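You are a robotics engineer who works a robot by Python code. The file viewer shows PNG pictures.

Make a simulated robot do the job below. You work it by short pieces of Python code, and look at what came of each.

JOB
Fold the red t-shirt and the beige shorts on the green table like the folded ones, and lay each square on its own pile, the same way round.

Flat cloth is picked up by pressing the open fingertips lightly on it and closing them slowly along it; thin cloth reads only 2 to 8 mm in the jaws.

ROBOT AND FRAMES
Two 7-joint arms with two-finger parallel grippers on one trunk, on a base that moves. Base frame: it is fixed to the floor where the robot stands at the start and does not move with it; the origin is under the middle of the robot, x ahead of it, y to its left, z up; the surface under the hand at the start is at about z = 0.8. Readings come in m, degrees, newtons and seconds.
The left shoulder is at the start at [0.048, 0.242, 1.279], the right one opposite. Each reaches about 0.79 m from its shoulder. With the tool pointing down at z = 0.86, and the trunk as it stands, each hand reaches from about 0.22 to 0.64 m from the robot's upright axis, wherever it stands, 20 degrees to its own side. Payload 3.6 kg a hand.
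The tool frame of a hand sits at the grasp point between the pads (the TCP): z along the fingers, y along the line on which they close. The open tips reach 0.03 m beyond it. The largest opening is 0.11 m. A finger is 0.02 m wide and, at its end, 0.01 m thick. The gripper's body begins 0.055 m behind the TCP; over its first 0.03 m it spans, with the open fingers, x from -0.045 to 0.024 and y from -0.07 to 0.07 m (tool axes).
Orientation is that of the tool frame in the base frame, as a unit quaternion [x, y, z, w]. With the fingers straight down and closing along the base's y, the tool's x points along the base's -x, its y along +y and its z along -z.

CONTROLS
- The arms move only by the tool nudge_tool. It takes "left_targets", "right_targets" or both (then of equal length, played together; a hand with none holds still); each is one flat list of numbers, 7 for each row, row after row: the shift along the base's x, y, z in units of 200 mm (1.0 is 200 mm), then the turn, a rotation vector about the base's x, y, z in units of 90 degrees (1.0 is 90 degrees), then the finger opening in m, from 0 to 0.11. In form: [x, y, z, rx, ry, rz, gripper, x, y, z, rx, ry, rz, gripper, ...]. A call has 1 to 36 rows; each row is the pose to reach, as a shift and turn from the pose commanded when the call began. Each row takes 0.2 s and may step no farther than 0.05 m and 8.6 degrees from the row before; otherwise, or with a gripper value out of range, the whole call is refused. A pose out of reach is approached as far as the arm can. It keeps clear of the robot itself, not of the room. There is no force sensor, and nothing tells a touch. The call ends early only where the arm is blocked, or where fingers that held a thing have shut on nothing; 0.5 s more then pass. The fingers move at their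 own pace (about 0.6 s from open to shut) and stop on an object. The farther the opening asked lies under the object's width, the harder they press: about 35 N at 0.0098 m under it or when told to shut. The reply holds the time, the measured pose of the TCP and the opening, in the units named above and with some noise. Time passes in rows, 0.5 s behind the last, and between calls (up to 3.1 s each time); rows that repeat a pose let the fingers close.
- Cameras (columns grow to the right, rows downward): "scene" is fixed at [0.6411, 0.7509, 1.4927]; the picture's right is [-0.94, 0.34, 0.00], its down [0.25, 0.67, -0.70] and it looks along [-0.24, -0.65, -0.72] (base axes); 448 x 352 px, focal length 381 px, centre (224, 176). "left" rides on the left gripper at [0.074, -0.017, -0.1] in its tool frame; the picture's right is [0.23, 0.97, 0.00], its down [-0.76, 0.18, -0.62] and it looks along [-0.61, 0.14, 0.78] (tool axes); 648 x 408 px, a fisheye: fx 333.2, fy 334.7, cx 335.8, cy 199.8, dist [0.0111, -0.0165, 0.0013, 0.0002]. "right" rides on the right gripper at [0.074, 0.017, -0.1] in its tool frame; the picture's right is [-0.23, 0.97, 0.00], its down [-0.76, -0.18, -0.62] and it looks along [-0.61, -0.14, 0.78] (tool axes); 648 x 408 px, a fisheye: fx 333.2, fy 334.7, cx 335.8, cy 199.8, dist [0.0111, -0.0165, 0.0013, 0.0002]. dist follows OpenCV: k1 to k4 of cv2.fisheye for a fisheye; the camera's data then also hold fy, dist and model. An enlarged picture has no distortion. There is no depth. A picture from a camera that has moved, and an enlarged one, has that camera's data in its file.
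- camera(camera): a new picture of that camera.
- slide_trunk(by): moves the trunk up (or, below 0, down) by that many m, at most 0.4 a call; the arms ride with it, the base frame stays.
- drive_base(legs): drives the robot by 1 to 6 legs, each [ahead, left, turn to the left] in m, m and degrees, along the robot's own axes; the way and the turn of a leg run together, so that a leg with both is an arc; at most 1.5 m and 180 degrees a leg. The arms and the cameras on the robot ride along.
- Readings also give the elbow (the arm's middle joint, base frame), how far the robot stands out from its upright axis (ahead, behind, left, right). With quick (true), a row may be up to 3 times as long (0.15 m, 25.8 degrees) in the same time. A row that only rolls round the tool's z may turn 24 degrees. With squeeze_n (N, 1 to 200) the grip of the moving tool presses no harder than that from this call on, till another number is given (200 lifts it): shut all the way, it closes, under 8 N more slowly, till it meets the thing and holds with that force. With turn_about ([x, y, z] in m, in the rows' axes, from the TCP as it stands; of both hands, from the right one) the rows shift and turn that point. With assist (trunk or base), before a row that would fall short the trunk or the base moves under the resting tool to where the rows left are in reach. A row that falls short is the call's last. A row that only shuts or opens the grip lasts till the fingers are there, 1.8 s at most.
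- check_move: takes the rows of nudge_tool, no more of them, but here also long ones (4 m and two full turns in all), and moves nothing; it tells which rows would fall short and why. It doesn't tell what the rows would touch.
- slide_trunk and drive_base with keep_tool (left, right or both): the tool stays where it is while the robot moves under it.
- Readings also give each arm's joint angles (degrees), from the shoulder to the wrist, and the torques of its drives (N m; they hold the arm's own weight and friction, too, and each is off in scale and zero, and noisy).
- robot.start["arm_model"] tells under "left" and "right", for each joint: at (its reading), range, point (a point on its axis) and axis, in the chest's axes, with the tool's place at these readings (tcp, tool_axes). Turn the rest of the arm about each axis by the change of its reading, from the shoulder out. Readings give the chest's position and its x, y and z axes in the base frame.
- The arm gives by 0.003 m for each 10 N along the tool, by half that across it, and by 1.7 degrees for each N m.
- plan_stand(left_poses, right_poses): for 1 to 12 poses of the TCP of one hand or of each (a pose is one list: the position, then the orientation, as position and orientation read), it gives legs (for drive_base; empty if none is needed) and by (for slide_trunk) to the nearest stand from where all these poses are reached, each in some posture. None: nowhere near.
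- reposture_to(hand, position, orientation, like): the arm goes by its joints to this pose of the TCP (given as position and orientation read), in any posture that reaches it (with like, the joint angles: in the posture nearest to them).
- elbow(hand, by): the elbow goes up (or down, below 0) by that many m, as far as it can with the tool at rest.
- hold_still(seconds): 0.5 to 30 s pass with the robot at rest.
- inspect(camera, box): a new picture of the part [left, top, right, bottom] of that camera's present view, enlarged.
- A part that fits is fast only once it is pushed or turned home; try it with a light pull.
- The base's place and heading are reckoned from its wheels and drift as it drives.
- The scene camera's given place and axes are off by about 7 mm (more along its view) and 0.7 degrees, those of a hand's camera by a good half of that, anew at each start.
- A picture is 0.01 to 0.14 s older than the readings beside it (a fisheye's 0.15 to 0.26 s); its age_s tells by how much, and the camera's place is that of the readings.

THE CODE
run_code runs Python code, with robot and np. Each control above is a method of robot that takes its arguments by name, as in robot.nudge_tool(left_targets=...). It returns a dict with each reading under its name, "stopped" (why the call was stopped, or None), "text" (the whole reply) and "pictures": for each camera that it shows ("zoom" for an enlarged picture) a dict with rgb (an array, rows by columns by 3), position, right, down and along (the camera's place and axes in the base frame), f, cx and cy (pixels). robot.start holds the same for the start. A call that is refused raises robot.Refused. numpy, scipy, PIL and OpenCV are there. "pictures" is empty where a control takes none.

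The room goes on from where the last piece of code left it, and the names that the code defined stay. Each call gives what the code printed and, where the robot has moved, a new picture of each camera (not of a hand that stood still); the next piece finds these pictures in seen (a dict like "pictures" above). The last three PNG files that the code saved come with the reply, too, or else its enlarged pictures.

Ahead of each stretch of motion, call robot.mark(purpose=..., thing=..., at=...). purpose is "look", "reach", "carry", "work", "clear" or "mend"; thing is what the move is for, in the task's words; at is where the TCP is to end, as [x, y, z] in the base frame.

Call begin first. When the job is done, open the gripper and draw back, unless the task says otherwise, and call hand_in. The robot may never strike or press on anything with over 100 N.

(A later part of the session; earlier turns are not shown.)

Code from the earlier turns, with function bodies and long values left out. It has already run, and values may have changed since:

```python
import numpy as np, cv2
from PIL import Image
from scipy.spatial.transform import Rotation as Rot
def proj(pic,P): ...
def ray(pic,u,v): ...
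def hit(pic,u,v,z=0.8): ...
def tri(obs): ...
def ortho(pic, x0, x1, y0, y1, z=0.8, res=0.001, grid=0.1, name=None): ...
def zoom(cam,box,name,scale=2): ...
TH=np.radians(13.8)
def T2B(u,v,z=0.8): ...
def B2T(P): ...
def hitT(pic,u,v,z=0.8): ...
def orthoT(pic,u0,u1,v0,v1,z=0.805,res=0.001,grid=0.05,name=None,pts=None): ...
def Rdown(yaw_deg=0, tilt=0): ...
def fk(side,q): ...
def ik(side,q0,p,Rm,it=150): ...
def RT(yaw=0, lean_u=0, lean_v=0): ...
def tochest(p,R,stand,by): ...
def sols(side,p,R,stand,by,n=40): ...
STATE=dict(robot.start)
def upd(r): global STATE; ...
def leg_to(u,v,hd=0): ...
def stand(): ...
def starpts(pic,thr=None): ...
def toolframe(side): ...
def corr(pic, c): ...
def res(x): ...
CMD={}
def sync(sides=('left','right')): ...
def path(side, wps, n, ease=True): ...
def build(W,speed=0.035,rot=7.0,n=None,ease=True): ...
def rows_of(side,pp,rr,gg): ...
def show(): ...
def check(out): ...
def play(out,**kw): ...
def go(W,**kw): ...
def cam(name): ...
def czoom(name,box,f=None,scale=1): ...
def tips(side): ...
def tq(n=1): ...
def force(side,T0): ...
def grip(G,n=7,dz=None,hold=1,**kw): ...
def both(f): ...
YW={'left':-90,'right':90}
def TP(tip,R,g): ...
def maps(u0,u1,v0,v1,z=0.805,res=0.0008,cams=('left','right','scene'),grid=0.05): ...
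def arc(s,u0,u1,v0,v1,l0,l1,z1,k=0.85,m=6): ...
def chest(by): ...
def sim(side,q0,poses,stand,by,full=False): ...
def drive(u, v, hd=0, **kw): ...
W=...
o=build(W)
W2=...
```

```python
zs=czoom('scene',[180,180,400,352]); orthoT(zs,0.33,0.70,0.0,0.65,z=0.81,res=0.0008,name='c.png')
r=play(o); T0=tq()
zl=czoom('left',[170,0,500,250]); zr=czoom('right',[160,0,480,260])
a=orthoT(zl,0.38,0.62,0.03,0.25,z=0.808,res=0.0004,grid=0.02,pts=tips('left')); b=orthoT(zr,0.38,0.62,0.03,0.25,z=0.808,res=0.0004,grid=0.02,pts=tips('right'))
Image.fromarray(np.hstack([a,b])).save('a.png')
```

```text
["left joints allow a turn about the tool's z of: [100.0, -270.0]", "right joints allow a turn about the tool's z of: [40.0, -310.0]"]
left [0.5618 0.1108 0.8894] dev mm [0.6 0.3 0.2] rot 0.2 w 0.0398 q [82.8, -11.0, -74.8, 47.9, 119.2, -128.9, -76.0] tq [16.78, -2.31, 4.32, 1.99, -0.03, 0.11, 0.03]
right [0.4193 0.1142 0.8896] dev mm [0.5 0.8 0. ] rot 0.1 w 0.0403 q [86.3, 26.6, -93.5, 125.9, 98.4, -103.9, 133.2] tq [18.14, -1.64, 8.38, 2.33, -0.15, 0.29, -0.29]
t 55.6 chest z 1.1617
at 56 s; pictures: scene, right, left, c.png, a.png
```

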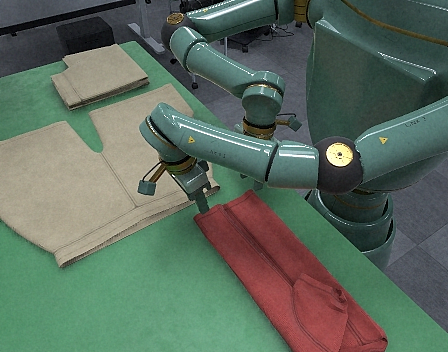

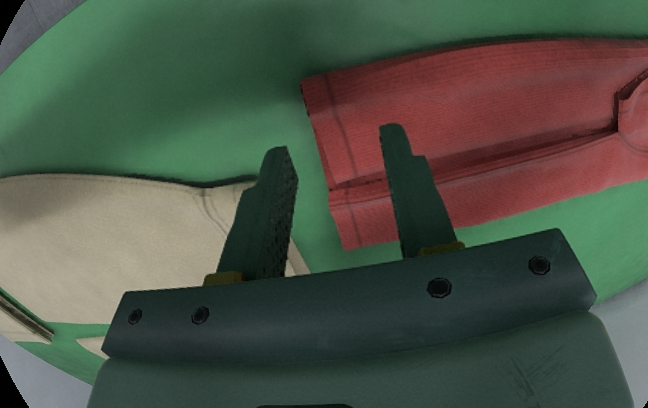

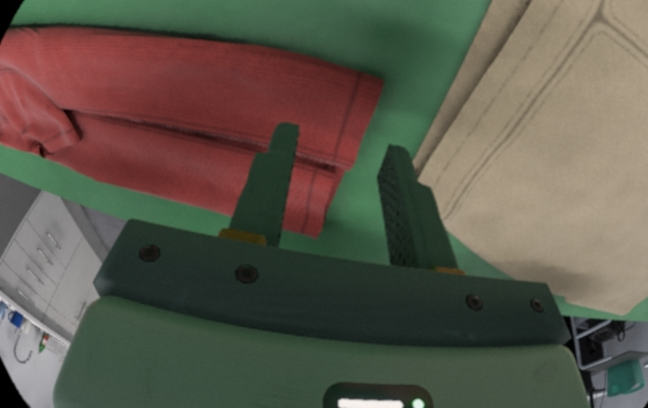

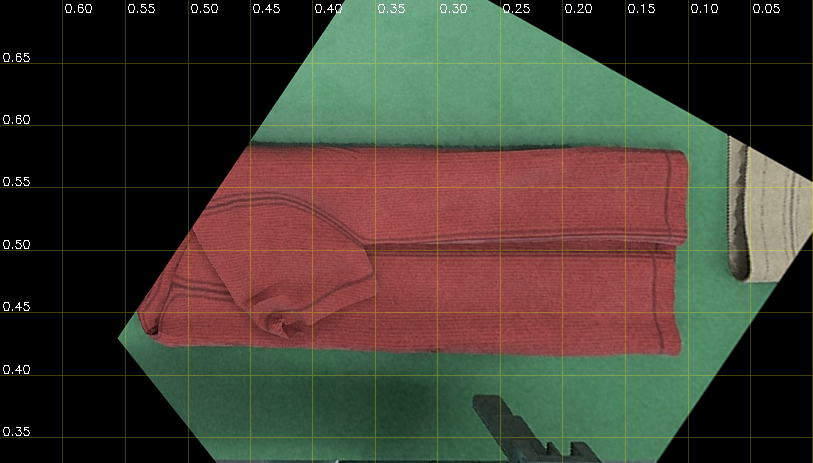

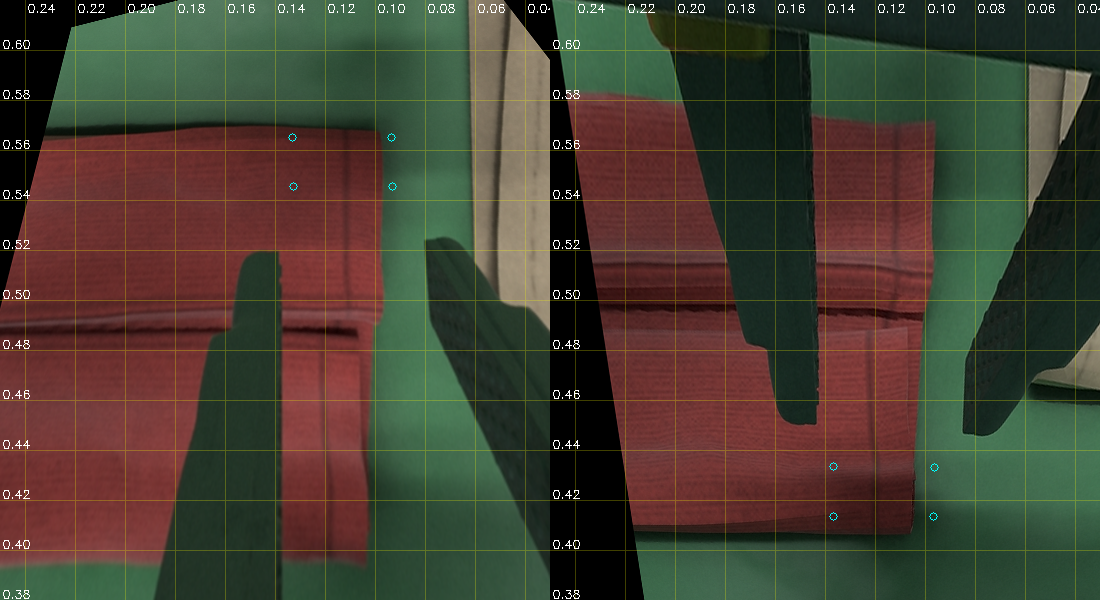

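```python
RL,RR=RT(-180,-12,5),RT(0,8,5)
r=go({'left':[TP((0.551,0.1165,0.815),RL,0.045),TP((0.551,0.1165,0.7995),RL,0.045)],'right':[TP((0.423,0.1235,0.82),RR,0.045),TP((0.423,0.1235,0.804),RR,0.045)]},n=4)
print([force(s,T0) for s in('left','right')])
zl=czoom('left',[220,40,470,220],'a.png'); zr=czoom('right',[200,60,460,260],'b.png')
```

```text
["left joints allow a turn about the tool's z of: [90.0, -280.0]", "right joints allow a turn about the tool's z of: [40.0, -300.0]"]
left [0.5577 0.1145 0.8293] dev mm [0.5 0.5 0.6] rot 0.4 w 0.0458 q [76.6, -12.2, -75.0, 43.3, 108.5, -120.7, -84.6] tq [14.89, -2.75, 3.11, 2.15, -0.11, 0.11, 0.0]
right [0.4187 0.1212 0.8342] dev mm [-0.1  0.3  0.6] rot 0.1 w 0.0446 q [78.6, 25.2, -96.3, 120.9, 87.8, -100.2, 129.6] tq [17.79, -1.97, 6.72, 2.73, 0.03, 0.19, -0.22]
t 57.0 chest z 1.1619
[3.9, 2.7]
at 57 s; pictures: scene, right, left, a.png, b.png
```

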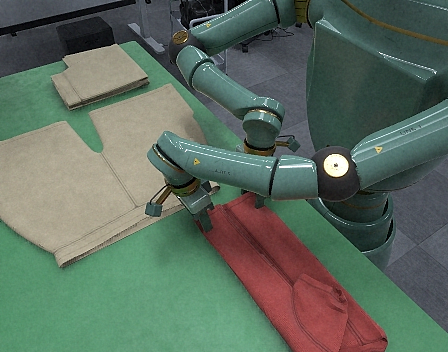

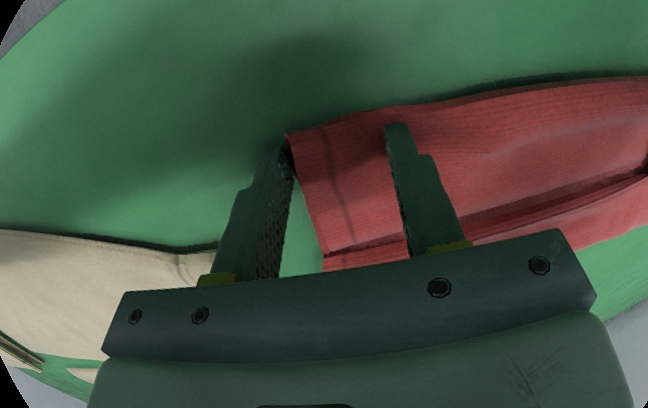

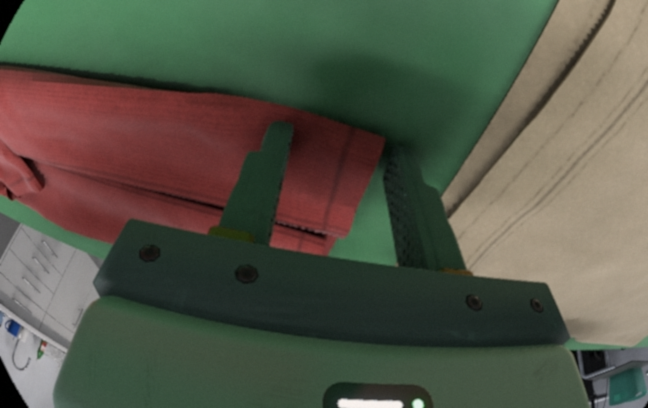

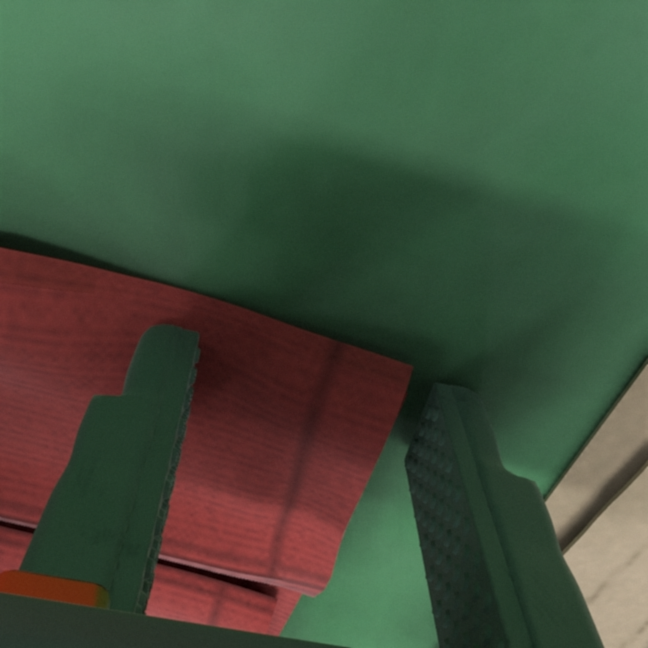

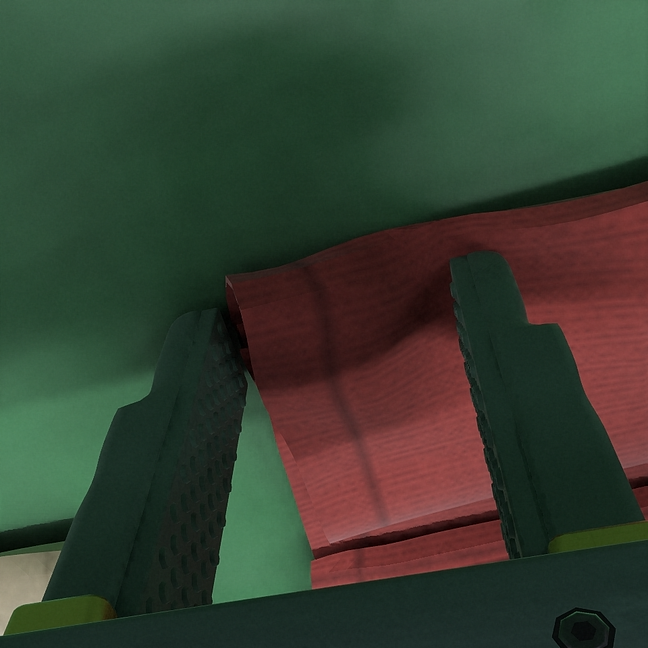

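```python
def addhold(o,k=1):
    return {s:(np.vstack([a[0]]+[a[0][-1:]]*k),Rot.concatenate([a[1]]+[a[1][-1:]]*k),np.r_[a[2],[a[2][-1]]*k]) for s,a in o.items()}
robot.mark(purpose='work',thing='red t-shirt',at=list(T2B(0.551,0.135,0.83)))
o=build({'left':[TP((0.551,0.119,0.798),RL,0.04),TP((0.551,0.136,0.7985),RL,0.0)],'right':[TP((0.423,0.126,0.8025),RR,0.04),TP((0.423,0.143,0.803),RR,0.0)]},n=8,ease=False,speed=0.003)
r=play(addhold(o)); print([force(s,T0) for s in('left','right')])
zl=czoom('left',[250,40,450,220],'a.png'); zr=czoom('right',[230,60,430,240],'b.png')
```

```text
["left joints allow a turn about the tool's z of: [90.0, -280.0]", "right joints allow a turn about the tool's z of: [40.0, -300.0]"]
left [0.557  0.1332 0.8293] dev mm [-0.2 -0.3  1.6] rot 0.2 w 0.008 q [75.8, -7.4, -75.2, 50.4, 109.7, -122.0, -82.1] tq [15.17, -2.79, 3.18, 1.38, -0.12, -0.12, 0.01]
right [0.4188 0.1399 0.8342] dev mm [-0.1 -0.5  1.6] rot 0.2 w 0.0075 q [78.8, 21.5, -96.5, 118.6, 88.2, -100.7, 131.1] tq [16.65, -2.71, 6.41, 2.91, 0.15, 0.35, -0.18]
t 59.2 chest z 1.1618
[3.7, 4.5]
at 59 s; pictures: scene, right, left, a.png, b.png
```

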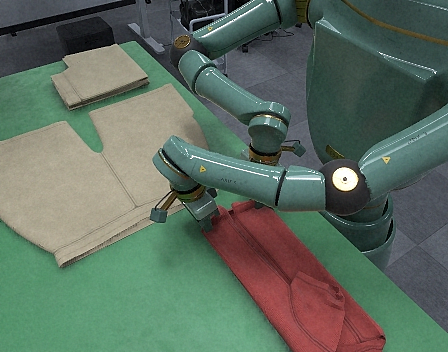

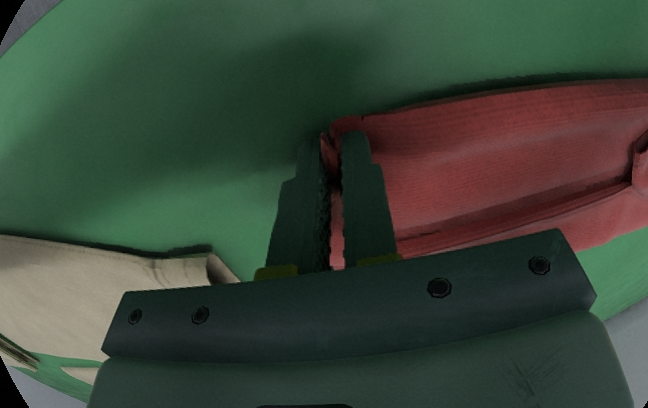

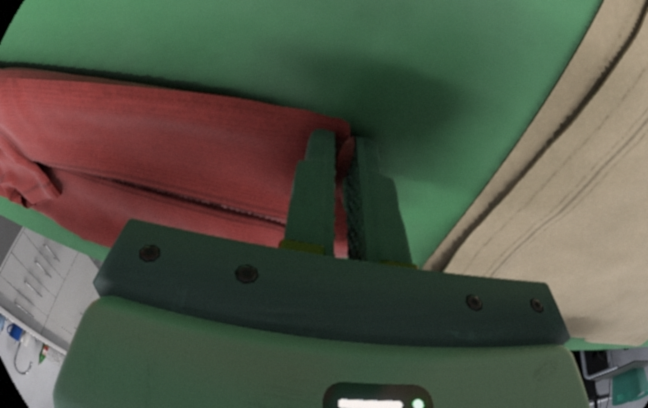

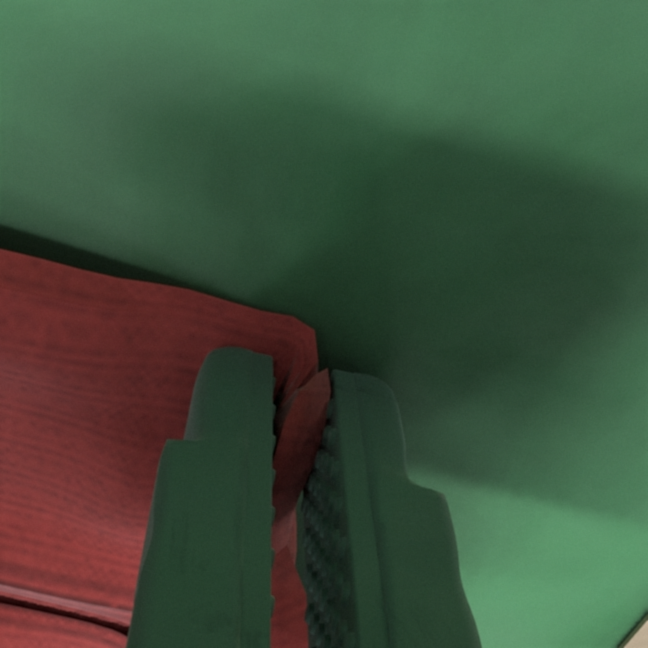

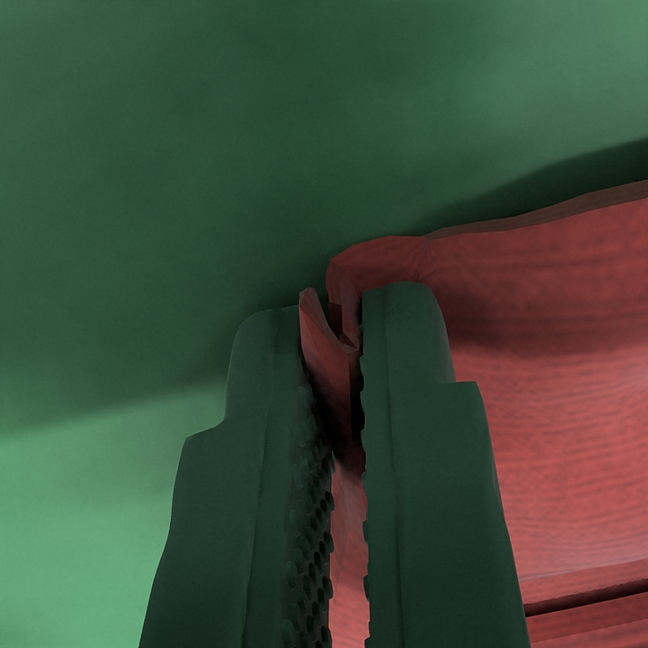

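```python
def two(v,h,lv,du=(0,0),g=0):
    return {'left':TP((0.551+du[0],v-0.0035,0.80+h),RT(-180,-12,lv),g),'right':TP((0.423+du[1],v+0.0035,0.805+h),RT(0,8,lv),g)}
def seq(L): return {s:[w[s] for w in L] for s in L[0]}
o=build(seq([two(0.147,0.045,4),two(0.175,0.10,2),two(0.218,0.135,-2)]),speed=0.025)
c=check(o)
if 'every row' in c['text']:
    robot.mark(purpose='work',thing='red t-shirt',at=list(T2B(0.551,0.485,0.85)))
    r=play(o)
    if not r['stopped']:
        st=stand(); r=drive(st[0]+0.002,st[1]+0.195,st[2])
        M=maps(0.33,0.70,0.2,0.75,z=0.81)
```

```text
8 rows; every row is in reach
["left joints allow a turn about the tool's z of: [120.0, -280.0]", "right joints allow a turn about the tool's z of: [80.0, -340.0]"]
left [0.5574 0.2157 0.9641] dev mm [ 0.2  0.1 -0.2] rot 0.3 w 0.0054 q [87.8, 14.0, -72.9, 78.0, 136.4, -133.3, -67.7] tq [18.02, -1.15, 5.95, 0.67, 0.23, 0.16, 0.03]
right [0.4189 0.2234 0.9699] dev mm [0.1 0.9 0.2] rot 0.2 w 0.0074 q [101.8, 1.4, -91.6, 107.2, 120.9, -112.1, 142.3] tq [20.16, -1.73, 8.85, -0.24, -0.07, 0.11, -0.25]
t 61.3 chest z 1.1617
stand [0.051 0.351 0.7  ]
left [0.5598 0.4109 0.964 ] dev mm [0. 0. 0.] rot 0.0 w 0.0054 q [87.6, 14.1, -72.6, 78.2, 136.1, -133.1, -67.9] tq [17.47, -0.3, 6.65, 1.15, 0.15, 0.23, 0.0]
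right [0.4209 0.4169 0.9699] dev mm [0. 0. 0.] rot 0.0 w 0.0074 q [101.9, 1.5, -91.7, 107.3, 121.0, -112.2, 142.4] tq [20.01, -1.53, 9.15, -0.16, 0.01, 0.08, -0.23]
t 63.4 chest z 1.1614
at 64 s; pictures: scene, right, left, a.png, b.png, c.png
```

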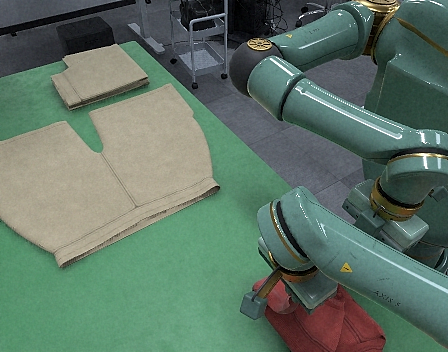

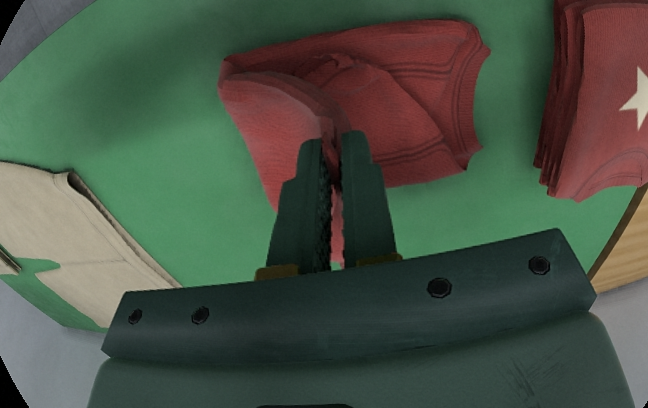

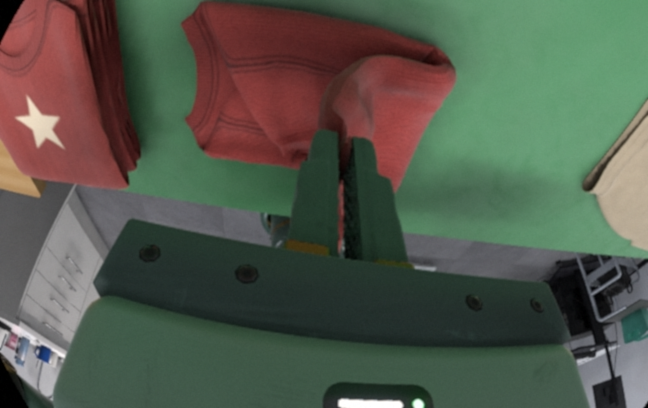

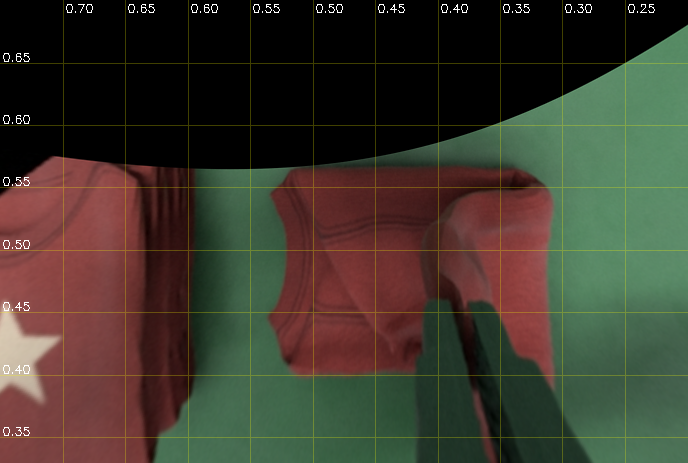

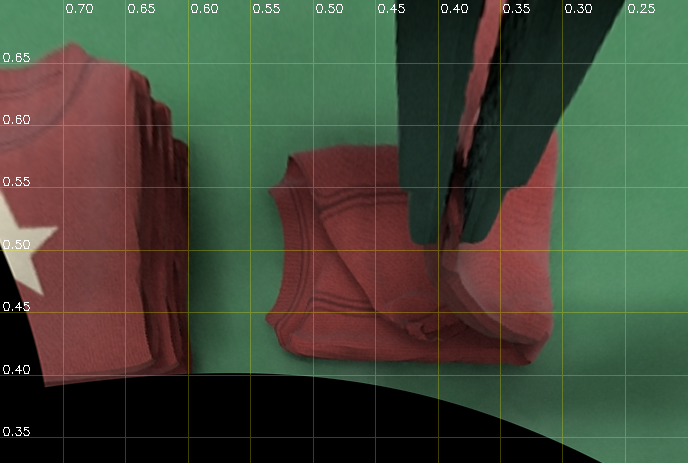

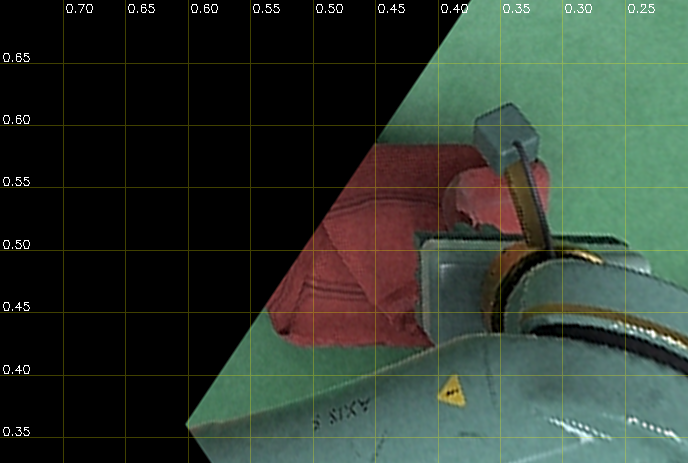

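```python
zl=czoom('left',[280,30,470,220],'a.png'); zr=czoom('right',[200,40,400,240],'b.png')
def low(lv):
    return build(seq([two(0.445,0.10,-5,(0.002,0.003)),two(0.472,0.055,lv*0.8,(0.002,0.003)),two(0.483,0.022,lv,(0.002,0.003))]),speed=0.022)
for lv in (-20,-14,-8): c=check(low(lv))
```

```text
8 rows; right hand would fall short: row 8 (row 8: joint 2 at its end (1 is at the shoulder); short by 0.004 m and 1.0 degrees; no clear posture reaches the last pose from here; it does with the base 0.071 m ahead and 0.071 to the left; it does with the tool turned by [8.0, 13.0, -2.0] degrees about the base axes; with assist the robot looks for a place from which the rows are in reach)
8 rows; every row is in reach
8 rows; every row is in reach
at 64 s; pictures: scene, a.png, b.png
```

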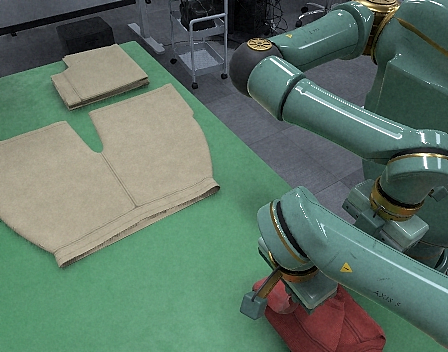

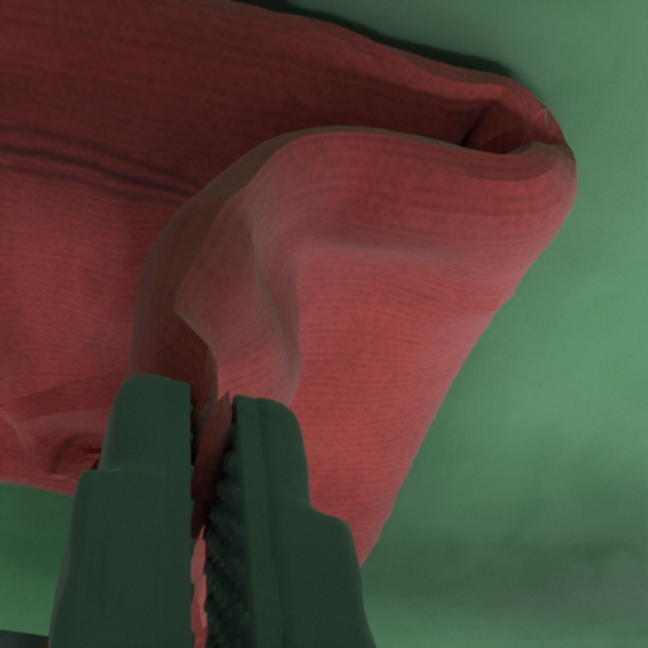

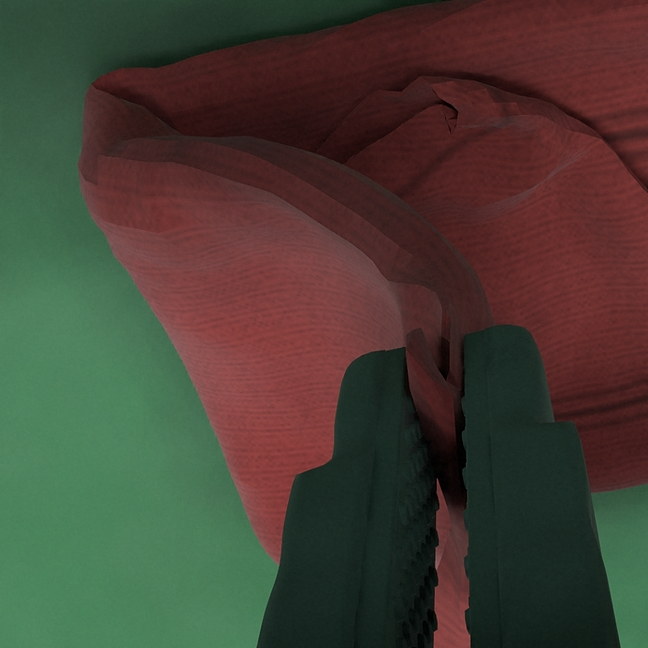

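```python
o=low(-15); c=check(o)
if 'every row' in c['text']:
    r=play(o)
    zl=czoom('left',[170,0,520,230],'a.png'); zr=czoom('right',[130,20,480,240],'b.png')
    a=orthoT(cam('left'),0.36,0.62,0.27,0.60,z=0.812,res=0.0005,grid=0.02,pts=tips('left')); b=orthoT(cam('right'),0.36,0.62,0.27,0.60,z=0.812,res=0.0005,grid=0.02,pts=tips('right'))
    Image.fromarray(np.hstack([a,b])).save('c.png')
```

```text
8 rows; every row is in reach
["left joints allow a turn about the tool's z of: [90.0, -310.0]", "right joints allow a turn about the tool's z of: [40.0, -320.0]"]
left [0.559  0.487  0.8501] dev mm [-0.2 -0.1 -0.2] rot 0.2 w 0.0051 q [63.8, 26.3, -56.7, 82.7, 116.0, -119.7, -94.4] tq [16.4, 0.97, 5.4, 2.89, 0.32, 0.28, 0.05]
right [0.4219 0.4938 0.8559] dev mm [ 0.  -0.4  0.2] rot 0.3 w 0.0072 q [89.7, -22.1, -104.0, 73.6, 116.0, -114.6, 135.2] tq [17.83, -3.21, 7.86, 1.24, -0.08, 0.09, -0.32]
t 65.8 chest z 1.1618
at 67 s; pictures: scene, right, left, a.png, b.png, c.png
```

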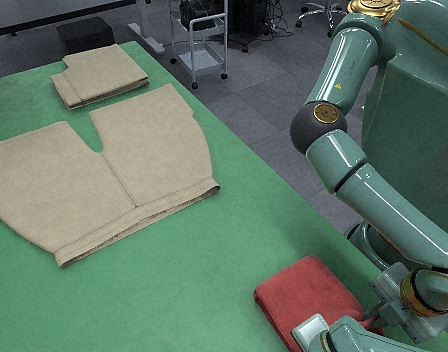

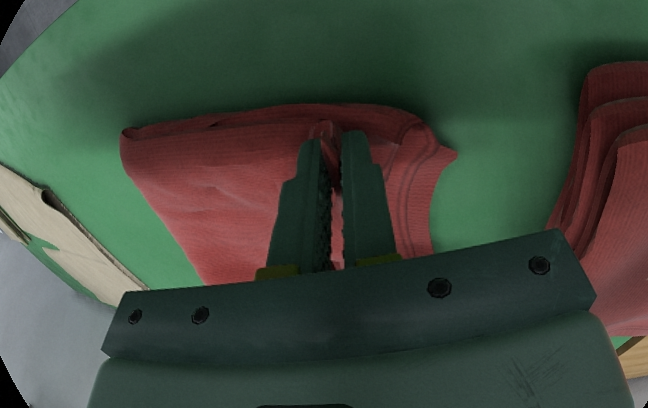

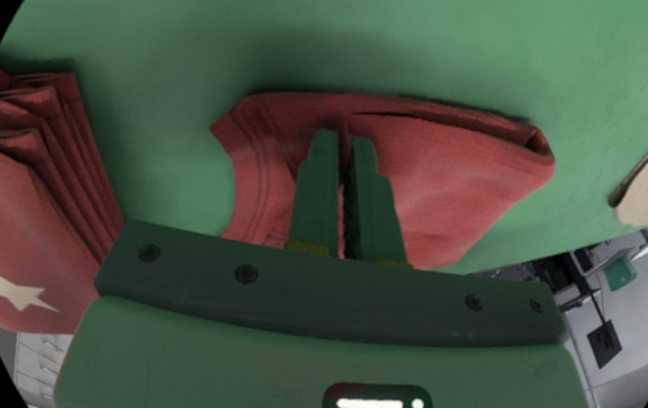

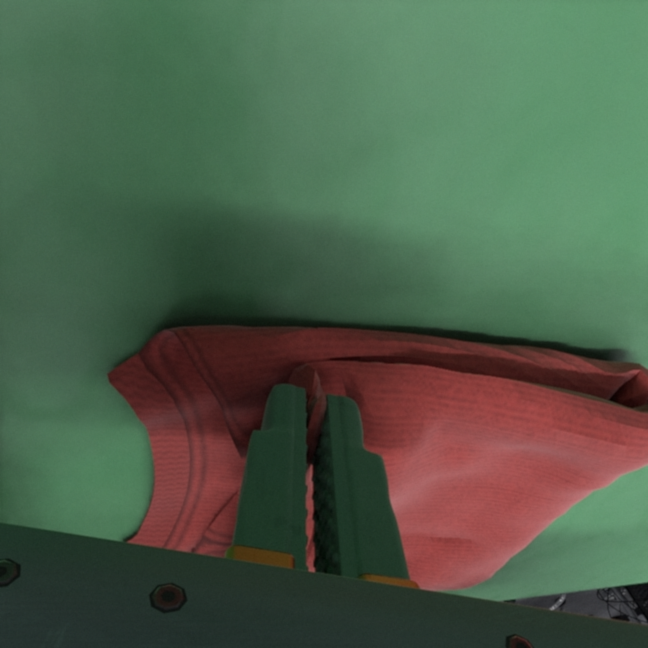

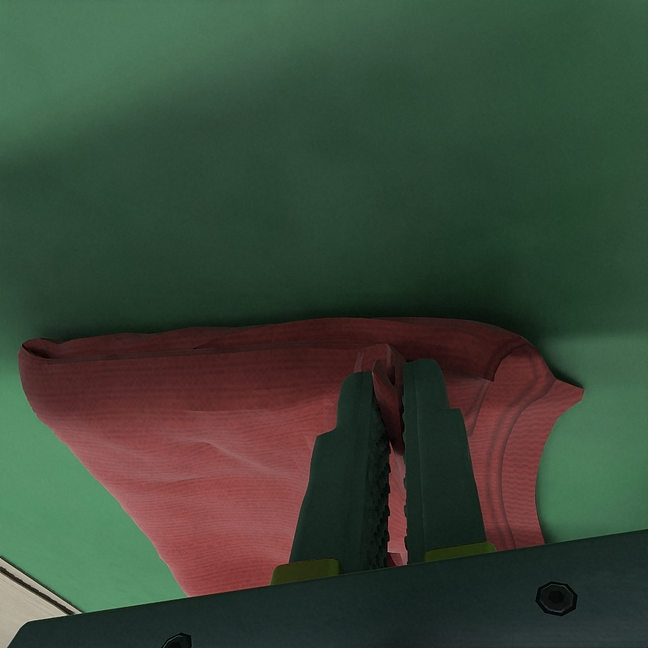

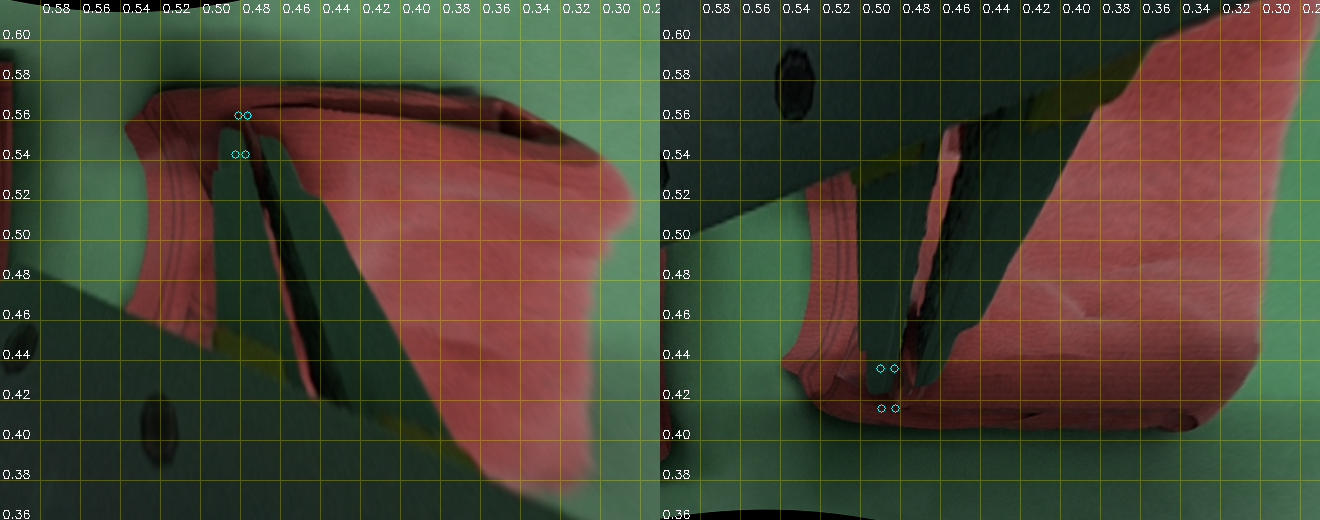

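```python
d=(0.002,0.003)
o=build(seq([two(0.495,0.024,-10,d,0.028),two(0.512,0.032,-5,d,0.035),two(0.518,0.055,-2,d,0.04),two(0.50,0.09,0,d,0.045)]),n=7,ease=False)
c=check(o)
if 'every row' in c['text']:
    robot.mark(purpose='clear',thing='red t-shirt',at=list(T2B(0.553,0.50,0.92)))
    r=play(o)
    zl=czoom('left',[170,0,520,230],'a.png'); zr=czoom('right',[130,20,480,240],'b.png')
    a=orthoT(cam('left'),0.36,0.62,0.27,0.60,z=0.815,res=0.0005,grid=0.02); b=orthoT(cam('right'),0.36,0.62,0.27,0.60,z=0.815,res=0.0005,grid=0.02)
    Image.fromarray(np.hstack([a,b])).save('c.png')
```

```text
7 rows; every row is in reach
["left joints allow a turn about the tool's z of: [120.0, -290.0]", "right joints allow a turn about the tool's z of: [40.0, -330.0]"]
left [0.5593 0.4958 0.9192] dev mm [ 0.1 -0.7 -0.1] rot 0.2 w 0.0451 q [81.0, 25.9, -71.2, 84.8, 131.3, -133.1, -74.5] tq [17.12, -0.43, 6.31, 0.92, 0.18, 0.12, 0.01]
right [0.422  0.5031 0.9249] dev mm [ 0.2 -0.4  0.2] rot 0.2 w 0.0451 q [94.1, -12.8, -93.4, 89.0, 111.4, -108.6, 137.4] tq [19.83, -2.77, 8.86, 0.57, 0.06, 0.09, -0.3]
t 72.6 chest z 1.1619
at 73 s; pictures: scene, right, left, a.png, b.png, c.png
```

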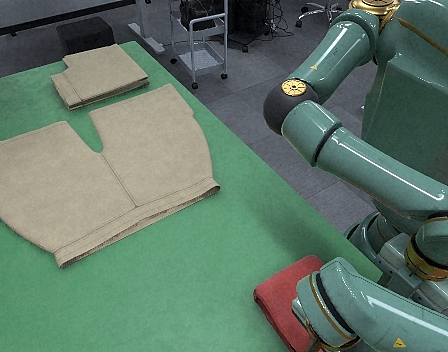

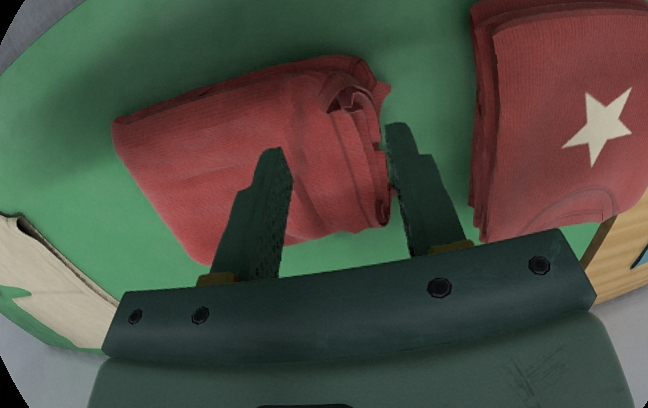

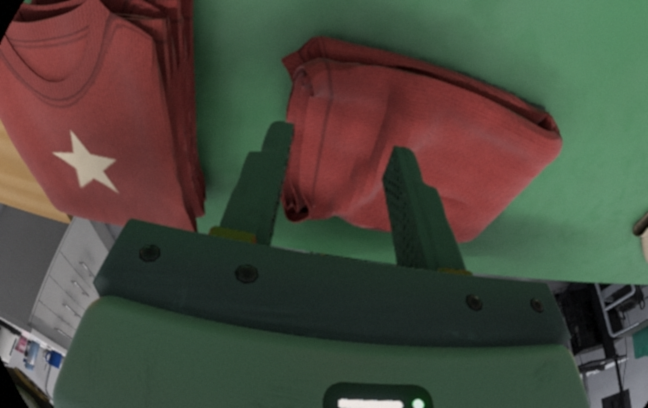

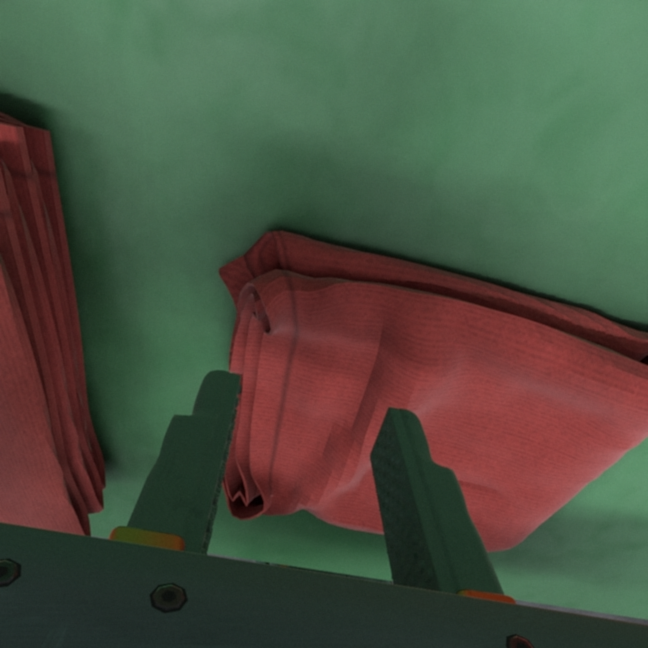

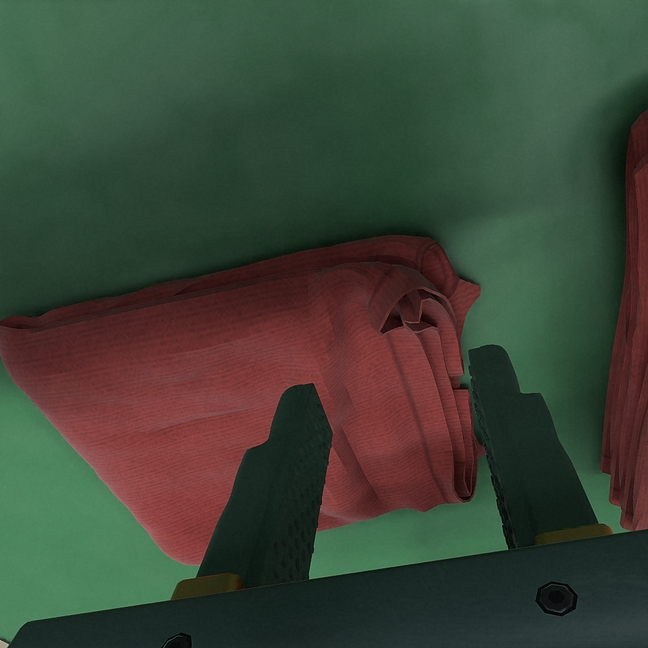

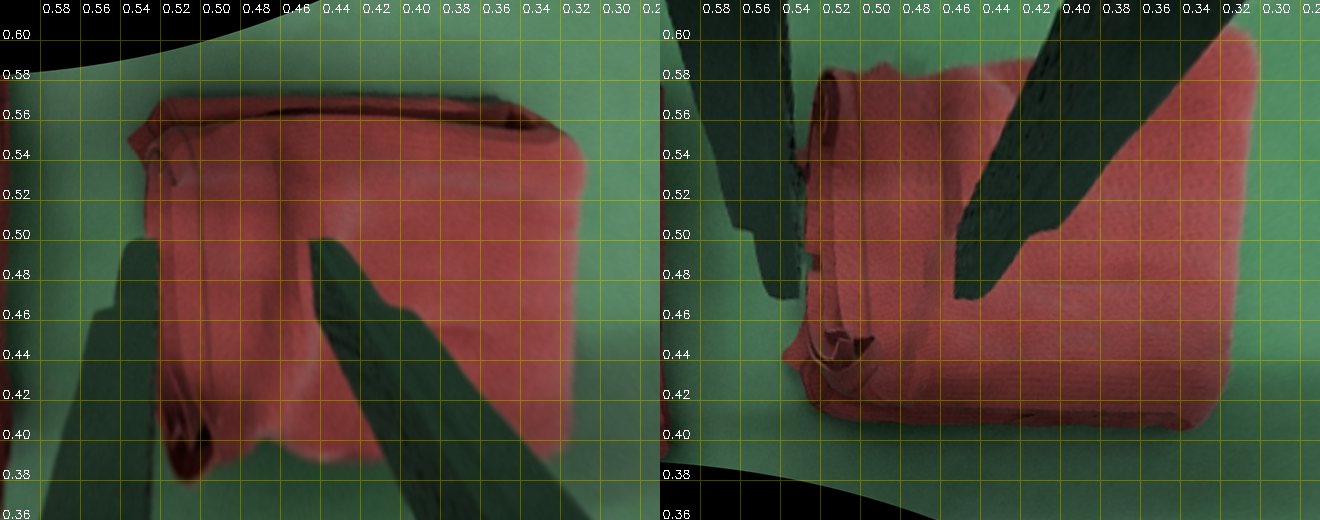

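```python
W={'left':[TP((0.553,0.43,0.895),RT(-180,-11,4),0.05),TP((0.53,0.36,0.89),RT(-180,-6,12),0.05),TP((0.492,0.33,0.865),RT(-180,0,18),0.05)],
   'right':[TP((0.425,0.38,0.905),RT(5,8),0.045),TP((0.43,0.19,0.92),RT(25,5),0.045),TP((0.45,0.03,0.93),RT(55,0),0.045)]}
o=build(W,speed=0.04); c=check(o)
if 'every row' in c['text']:
    robot.mark(purpose='reach',thing='red t-shirt',at=list(T2B(0.492,0.325,0.84)))
    r=play(o); T0=tq()
    zl=czoom('left',[170,0,520,230],'a.png'); zs=czoom('scene',[240,240,400,352],'b.png',2)
    orthoT(zl,0.36,0.62,0.27,0.60,z=0.815,res=0.0005,grid=0.02,pts=tips('left'),name='c.png')
```

```text
15 rows; every row is in reach
["left joints allow a turn about the tool's z of: [140.0, -260.0]", "right joints allow a turn about the tool's z of: [140.0, -230.0]"]
left [0.4919 0.32   0.8934] dev mm [-0.1 -0.7 -0.1] rot 0.2 w 0.0496 q [87.5, -5.0, -91.0, 78.7, 125.2, -133.4, -47.4] tq [15.1, -2.1, 6.34, 0.72, -0.05, -0.08, 0.01]
right [0.45   0.0289 0.9596] dev mm [-0.  -1.1 -0.4] rot 0.2 w 0.0451 q [84.3, 74.1, -74.4, 125.3, 124.6, -113.9, 33.4] tq [13.37, 0.56, 8.73, 0.12, 0.03, 0.23, -0.31]
t 76.1 chest z 1.1619
at 76 s; pictures: scene, right, left, a.png, b.png, c.png
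```

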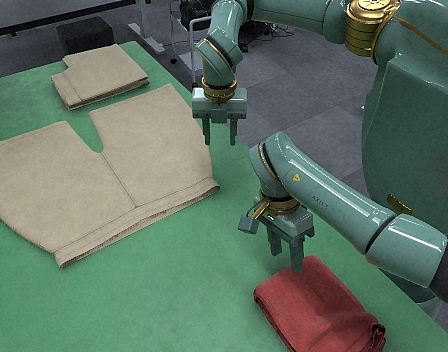

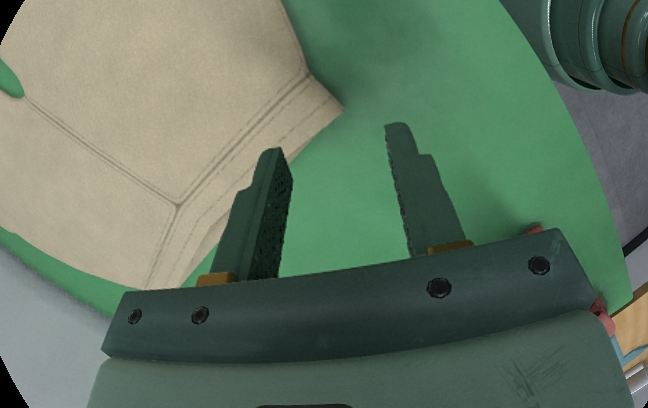

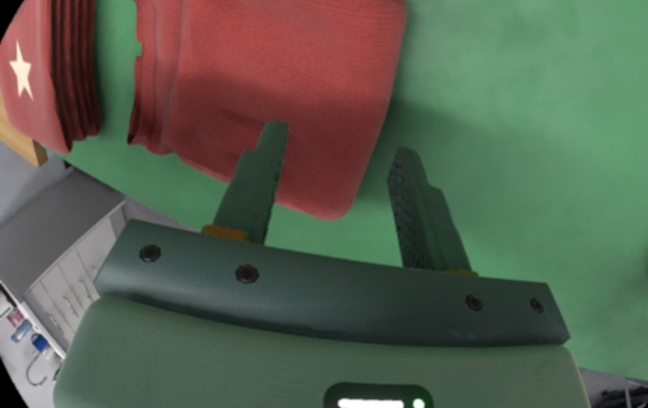

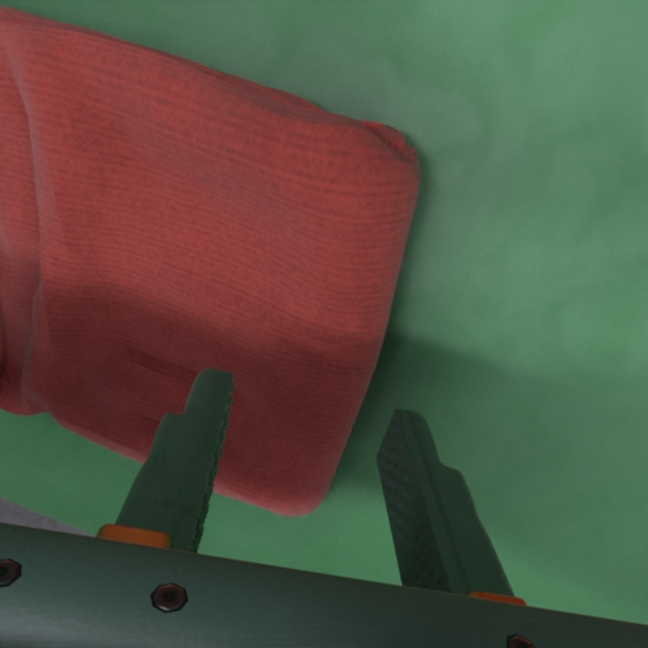

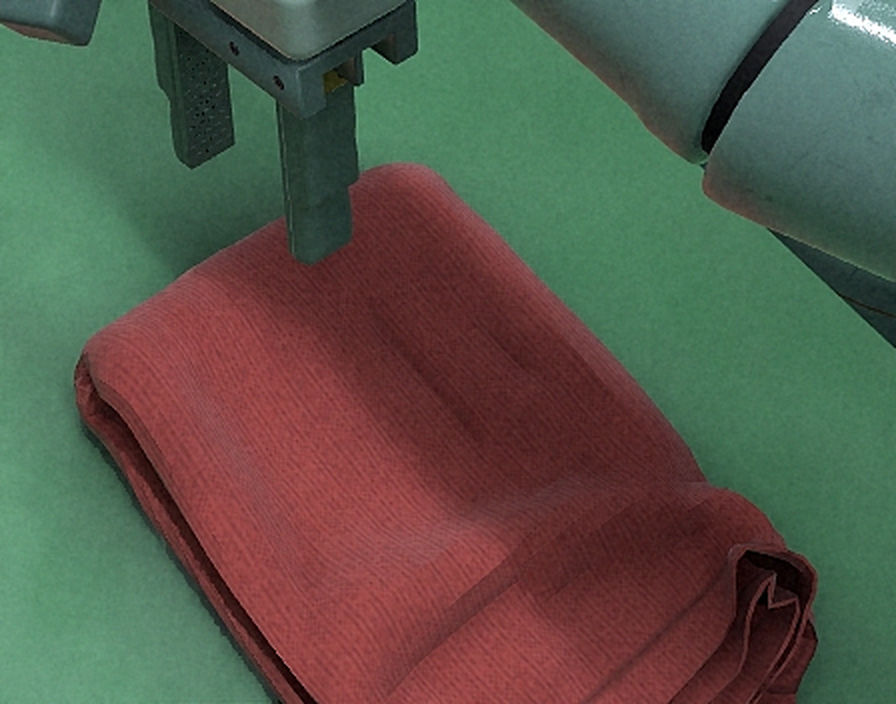

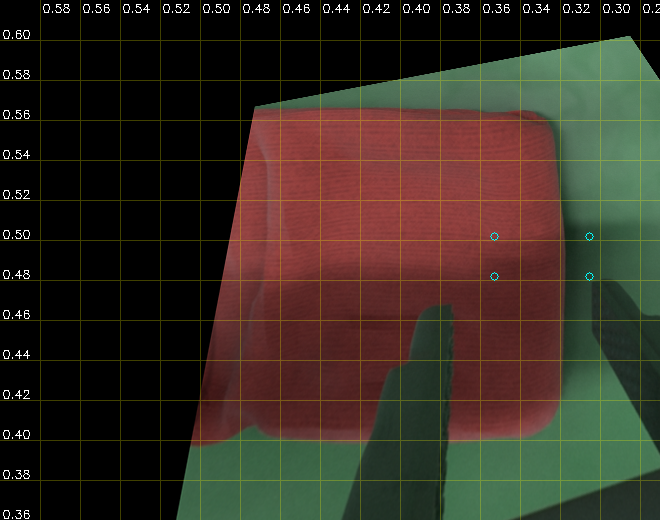

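```python
RL=RT(-180,0,15)
r=go({'left':[TP((0.487,0.333,0.835),RL,0.05),TP((0.487,0.335,0.8055),RL,0.05)]},n=4)
print(force('left',T0))
zl=czoom('left',[230,30,470,230],'a.png')
dz=STATE['left_position'][2]-CMD['left'][0][2]
if -0.002<dz<0.004:
    robot.mark(purpose='carry',thing='red t-shirt',at=list(T2B(0.39,0.69,0.89)))
    o=build({'left':[TP((0.487,0.354,0.8095),RL,0.0)]},n=8,ease=False)
    o['left']=(CMD['left'][0]+np.minimum(1,np.arange(1,9)/6.5)[:,None]*(o['left'][0][-1]-CMD['left'][0]),o['left'][1],o['left'][2])
    r=play(addhold(o)); print(force('left',T0))
    zl=czoom('left',[230,30,470,230],'b.png'); zs=czoom('scene',[240,240,400,352],'c.png',2)
```

```text
["left joints allow a turn about the tool's z of: [130.0, -260.0]"]
left [0.4863 0.3263 0.8351] dev mm [-0.7 -0.9  0.6] rot 0.5 w 0.0496 q [77.6, -2.5, -89.0, 79.5, 111.8, -129.2, -51.6] tq [14.78, -3.13, 5.69, 1.74, -0.09, -0.05, 0.06]
right [0.4493 0.0292 0.9599] dev mm [-0.7 -0.8 -0.1] rot 0.2 w 0.0451 q [84.7, 74.1, -74.3, 125.5, 125.0, -114.1, 33.7] tq [13.25, 0.3, 8.05, 0.41, 0.04, 0.22, -0.27]
t 77.3 chest z 1.1607
0.4
["left joints allow a turn about the tool's z of: [130.0, -260.0]"]
left [0.487  0.3453 0.8394] dev mm [ 0.  -0.9  0.9] rot 0.2 w 0.0086 q [78.3, 1.2, -89.0, 83.8, 113.0, -129.4, -51.3] tq [13.87, -2.3, 5.27, 1.22, -0.01, -0.05, -0.02]
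right [0.4493 0.0292 0.9598] dev mm [-0.7 -0.8 -0.2] rot 0.2 w 0.0451 q [84.6, 74.1, -74.3, 125.5, 125.0, -114.1, 33.7] tq [14.18, 0.89, 8.27, 0.42, 0.09, 0.17, -0.25]
t 84.3 chest z 1.1607
3.1
at 84 s; pictures: scene, left, a.png, b.png, c.png
```

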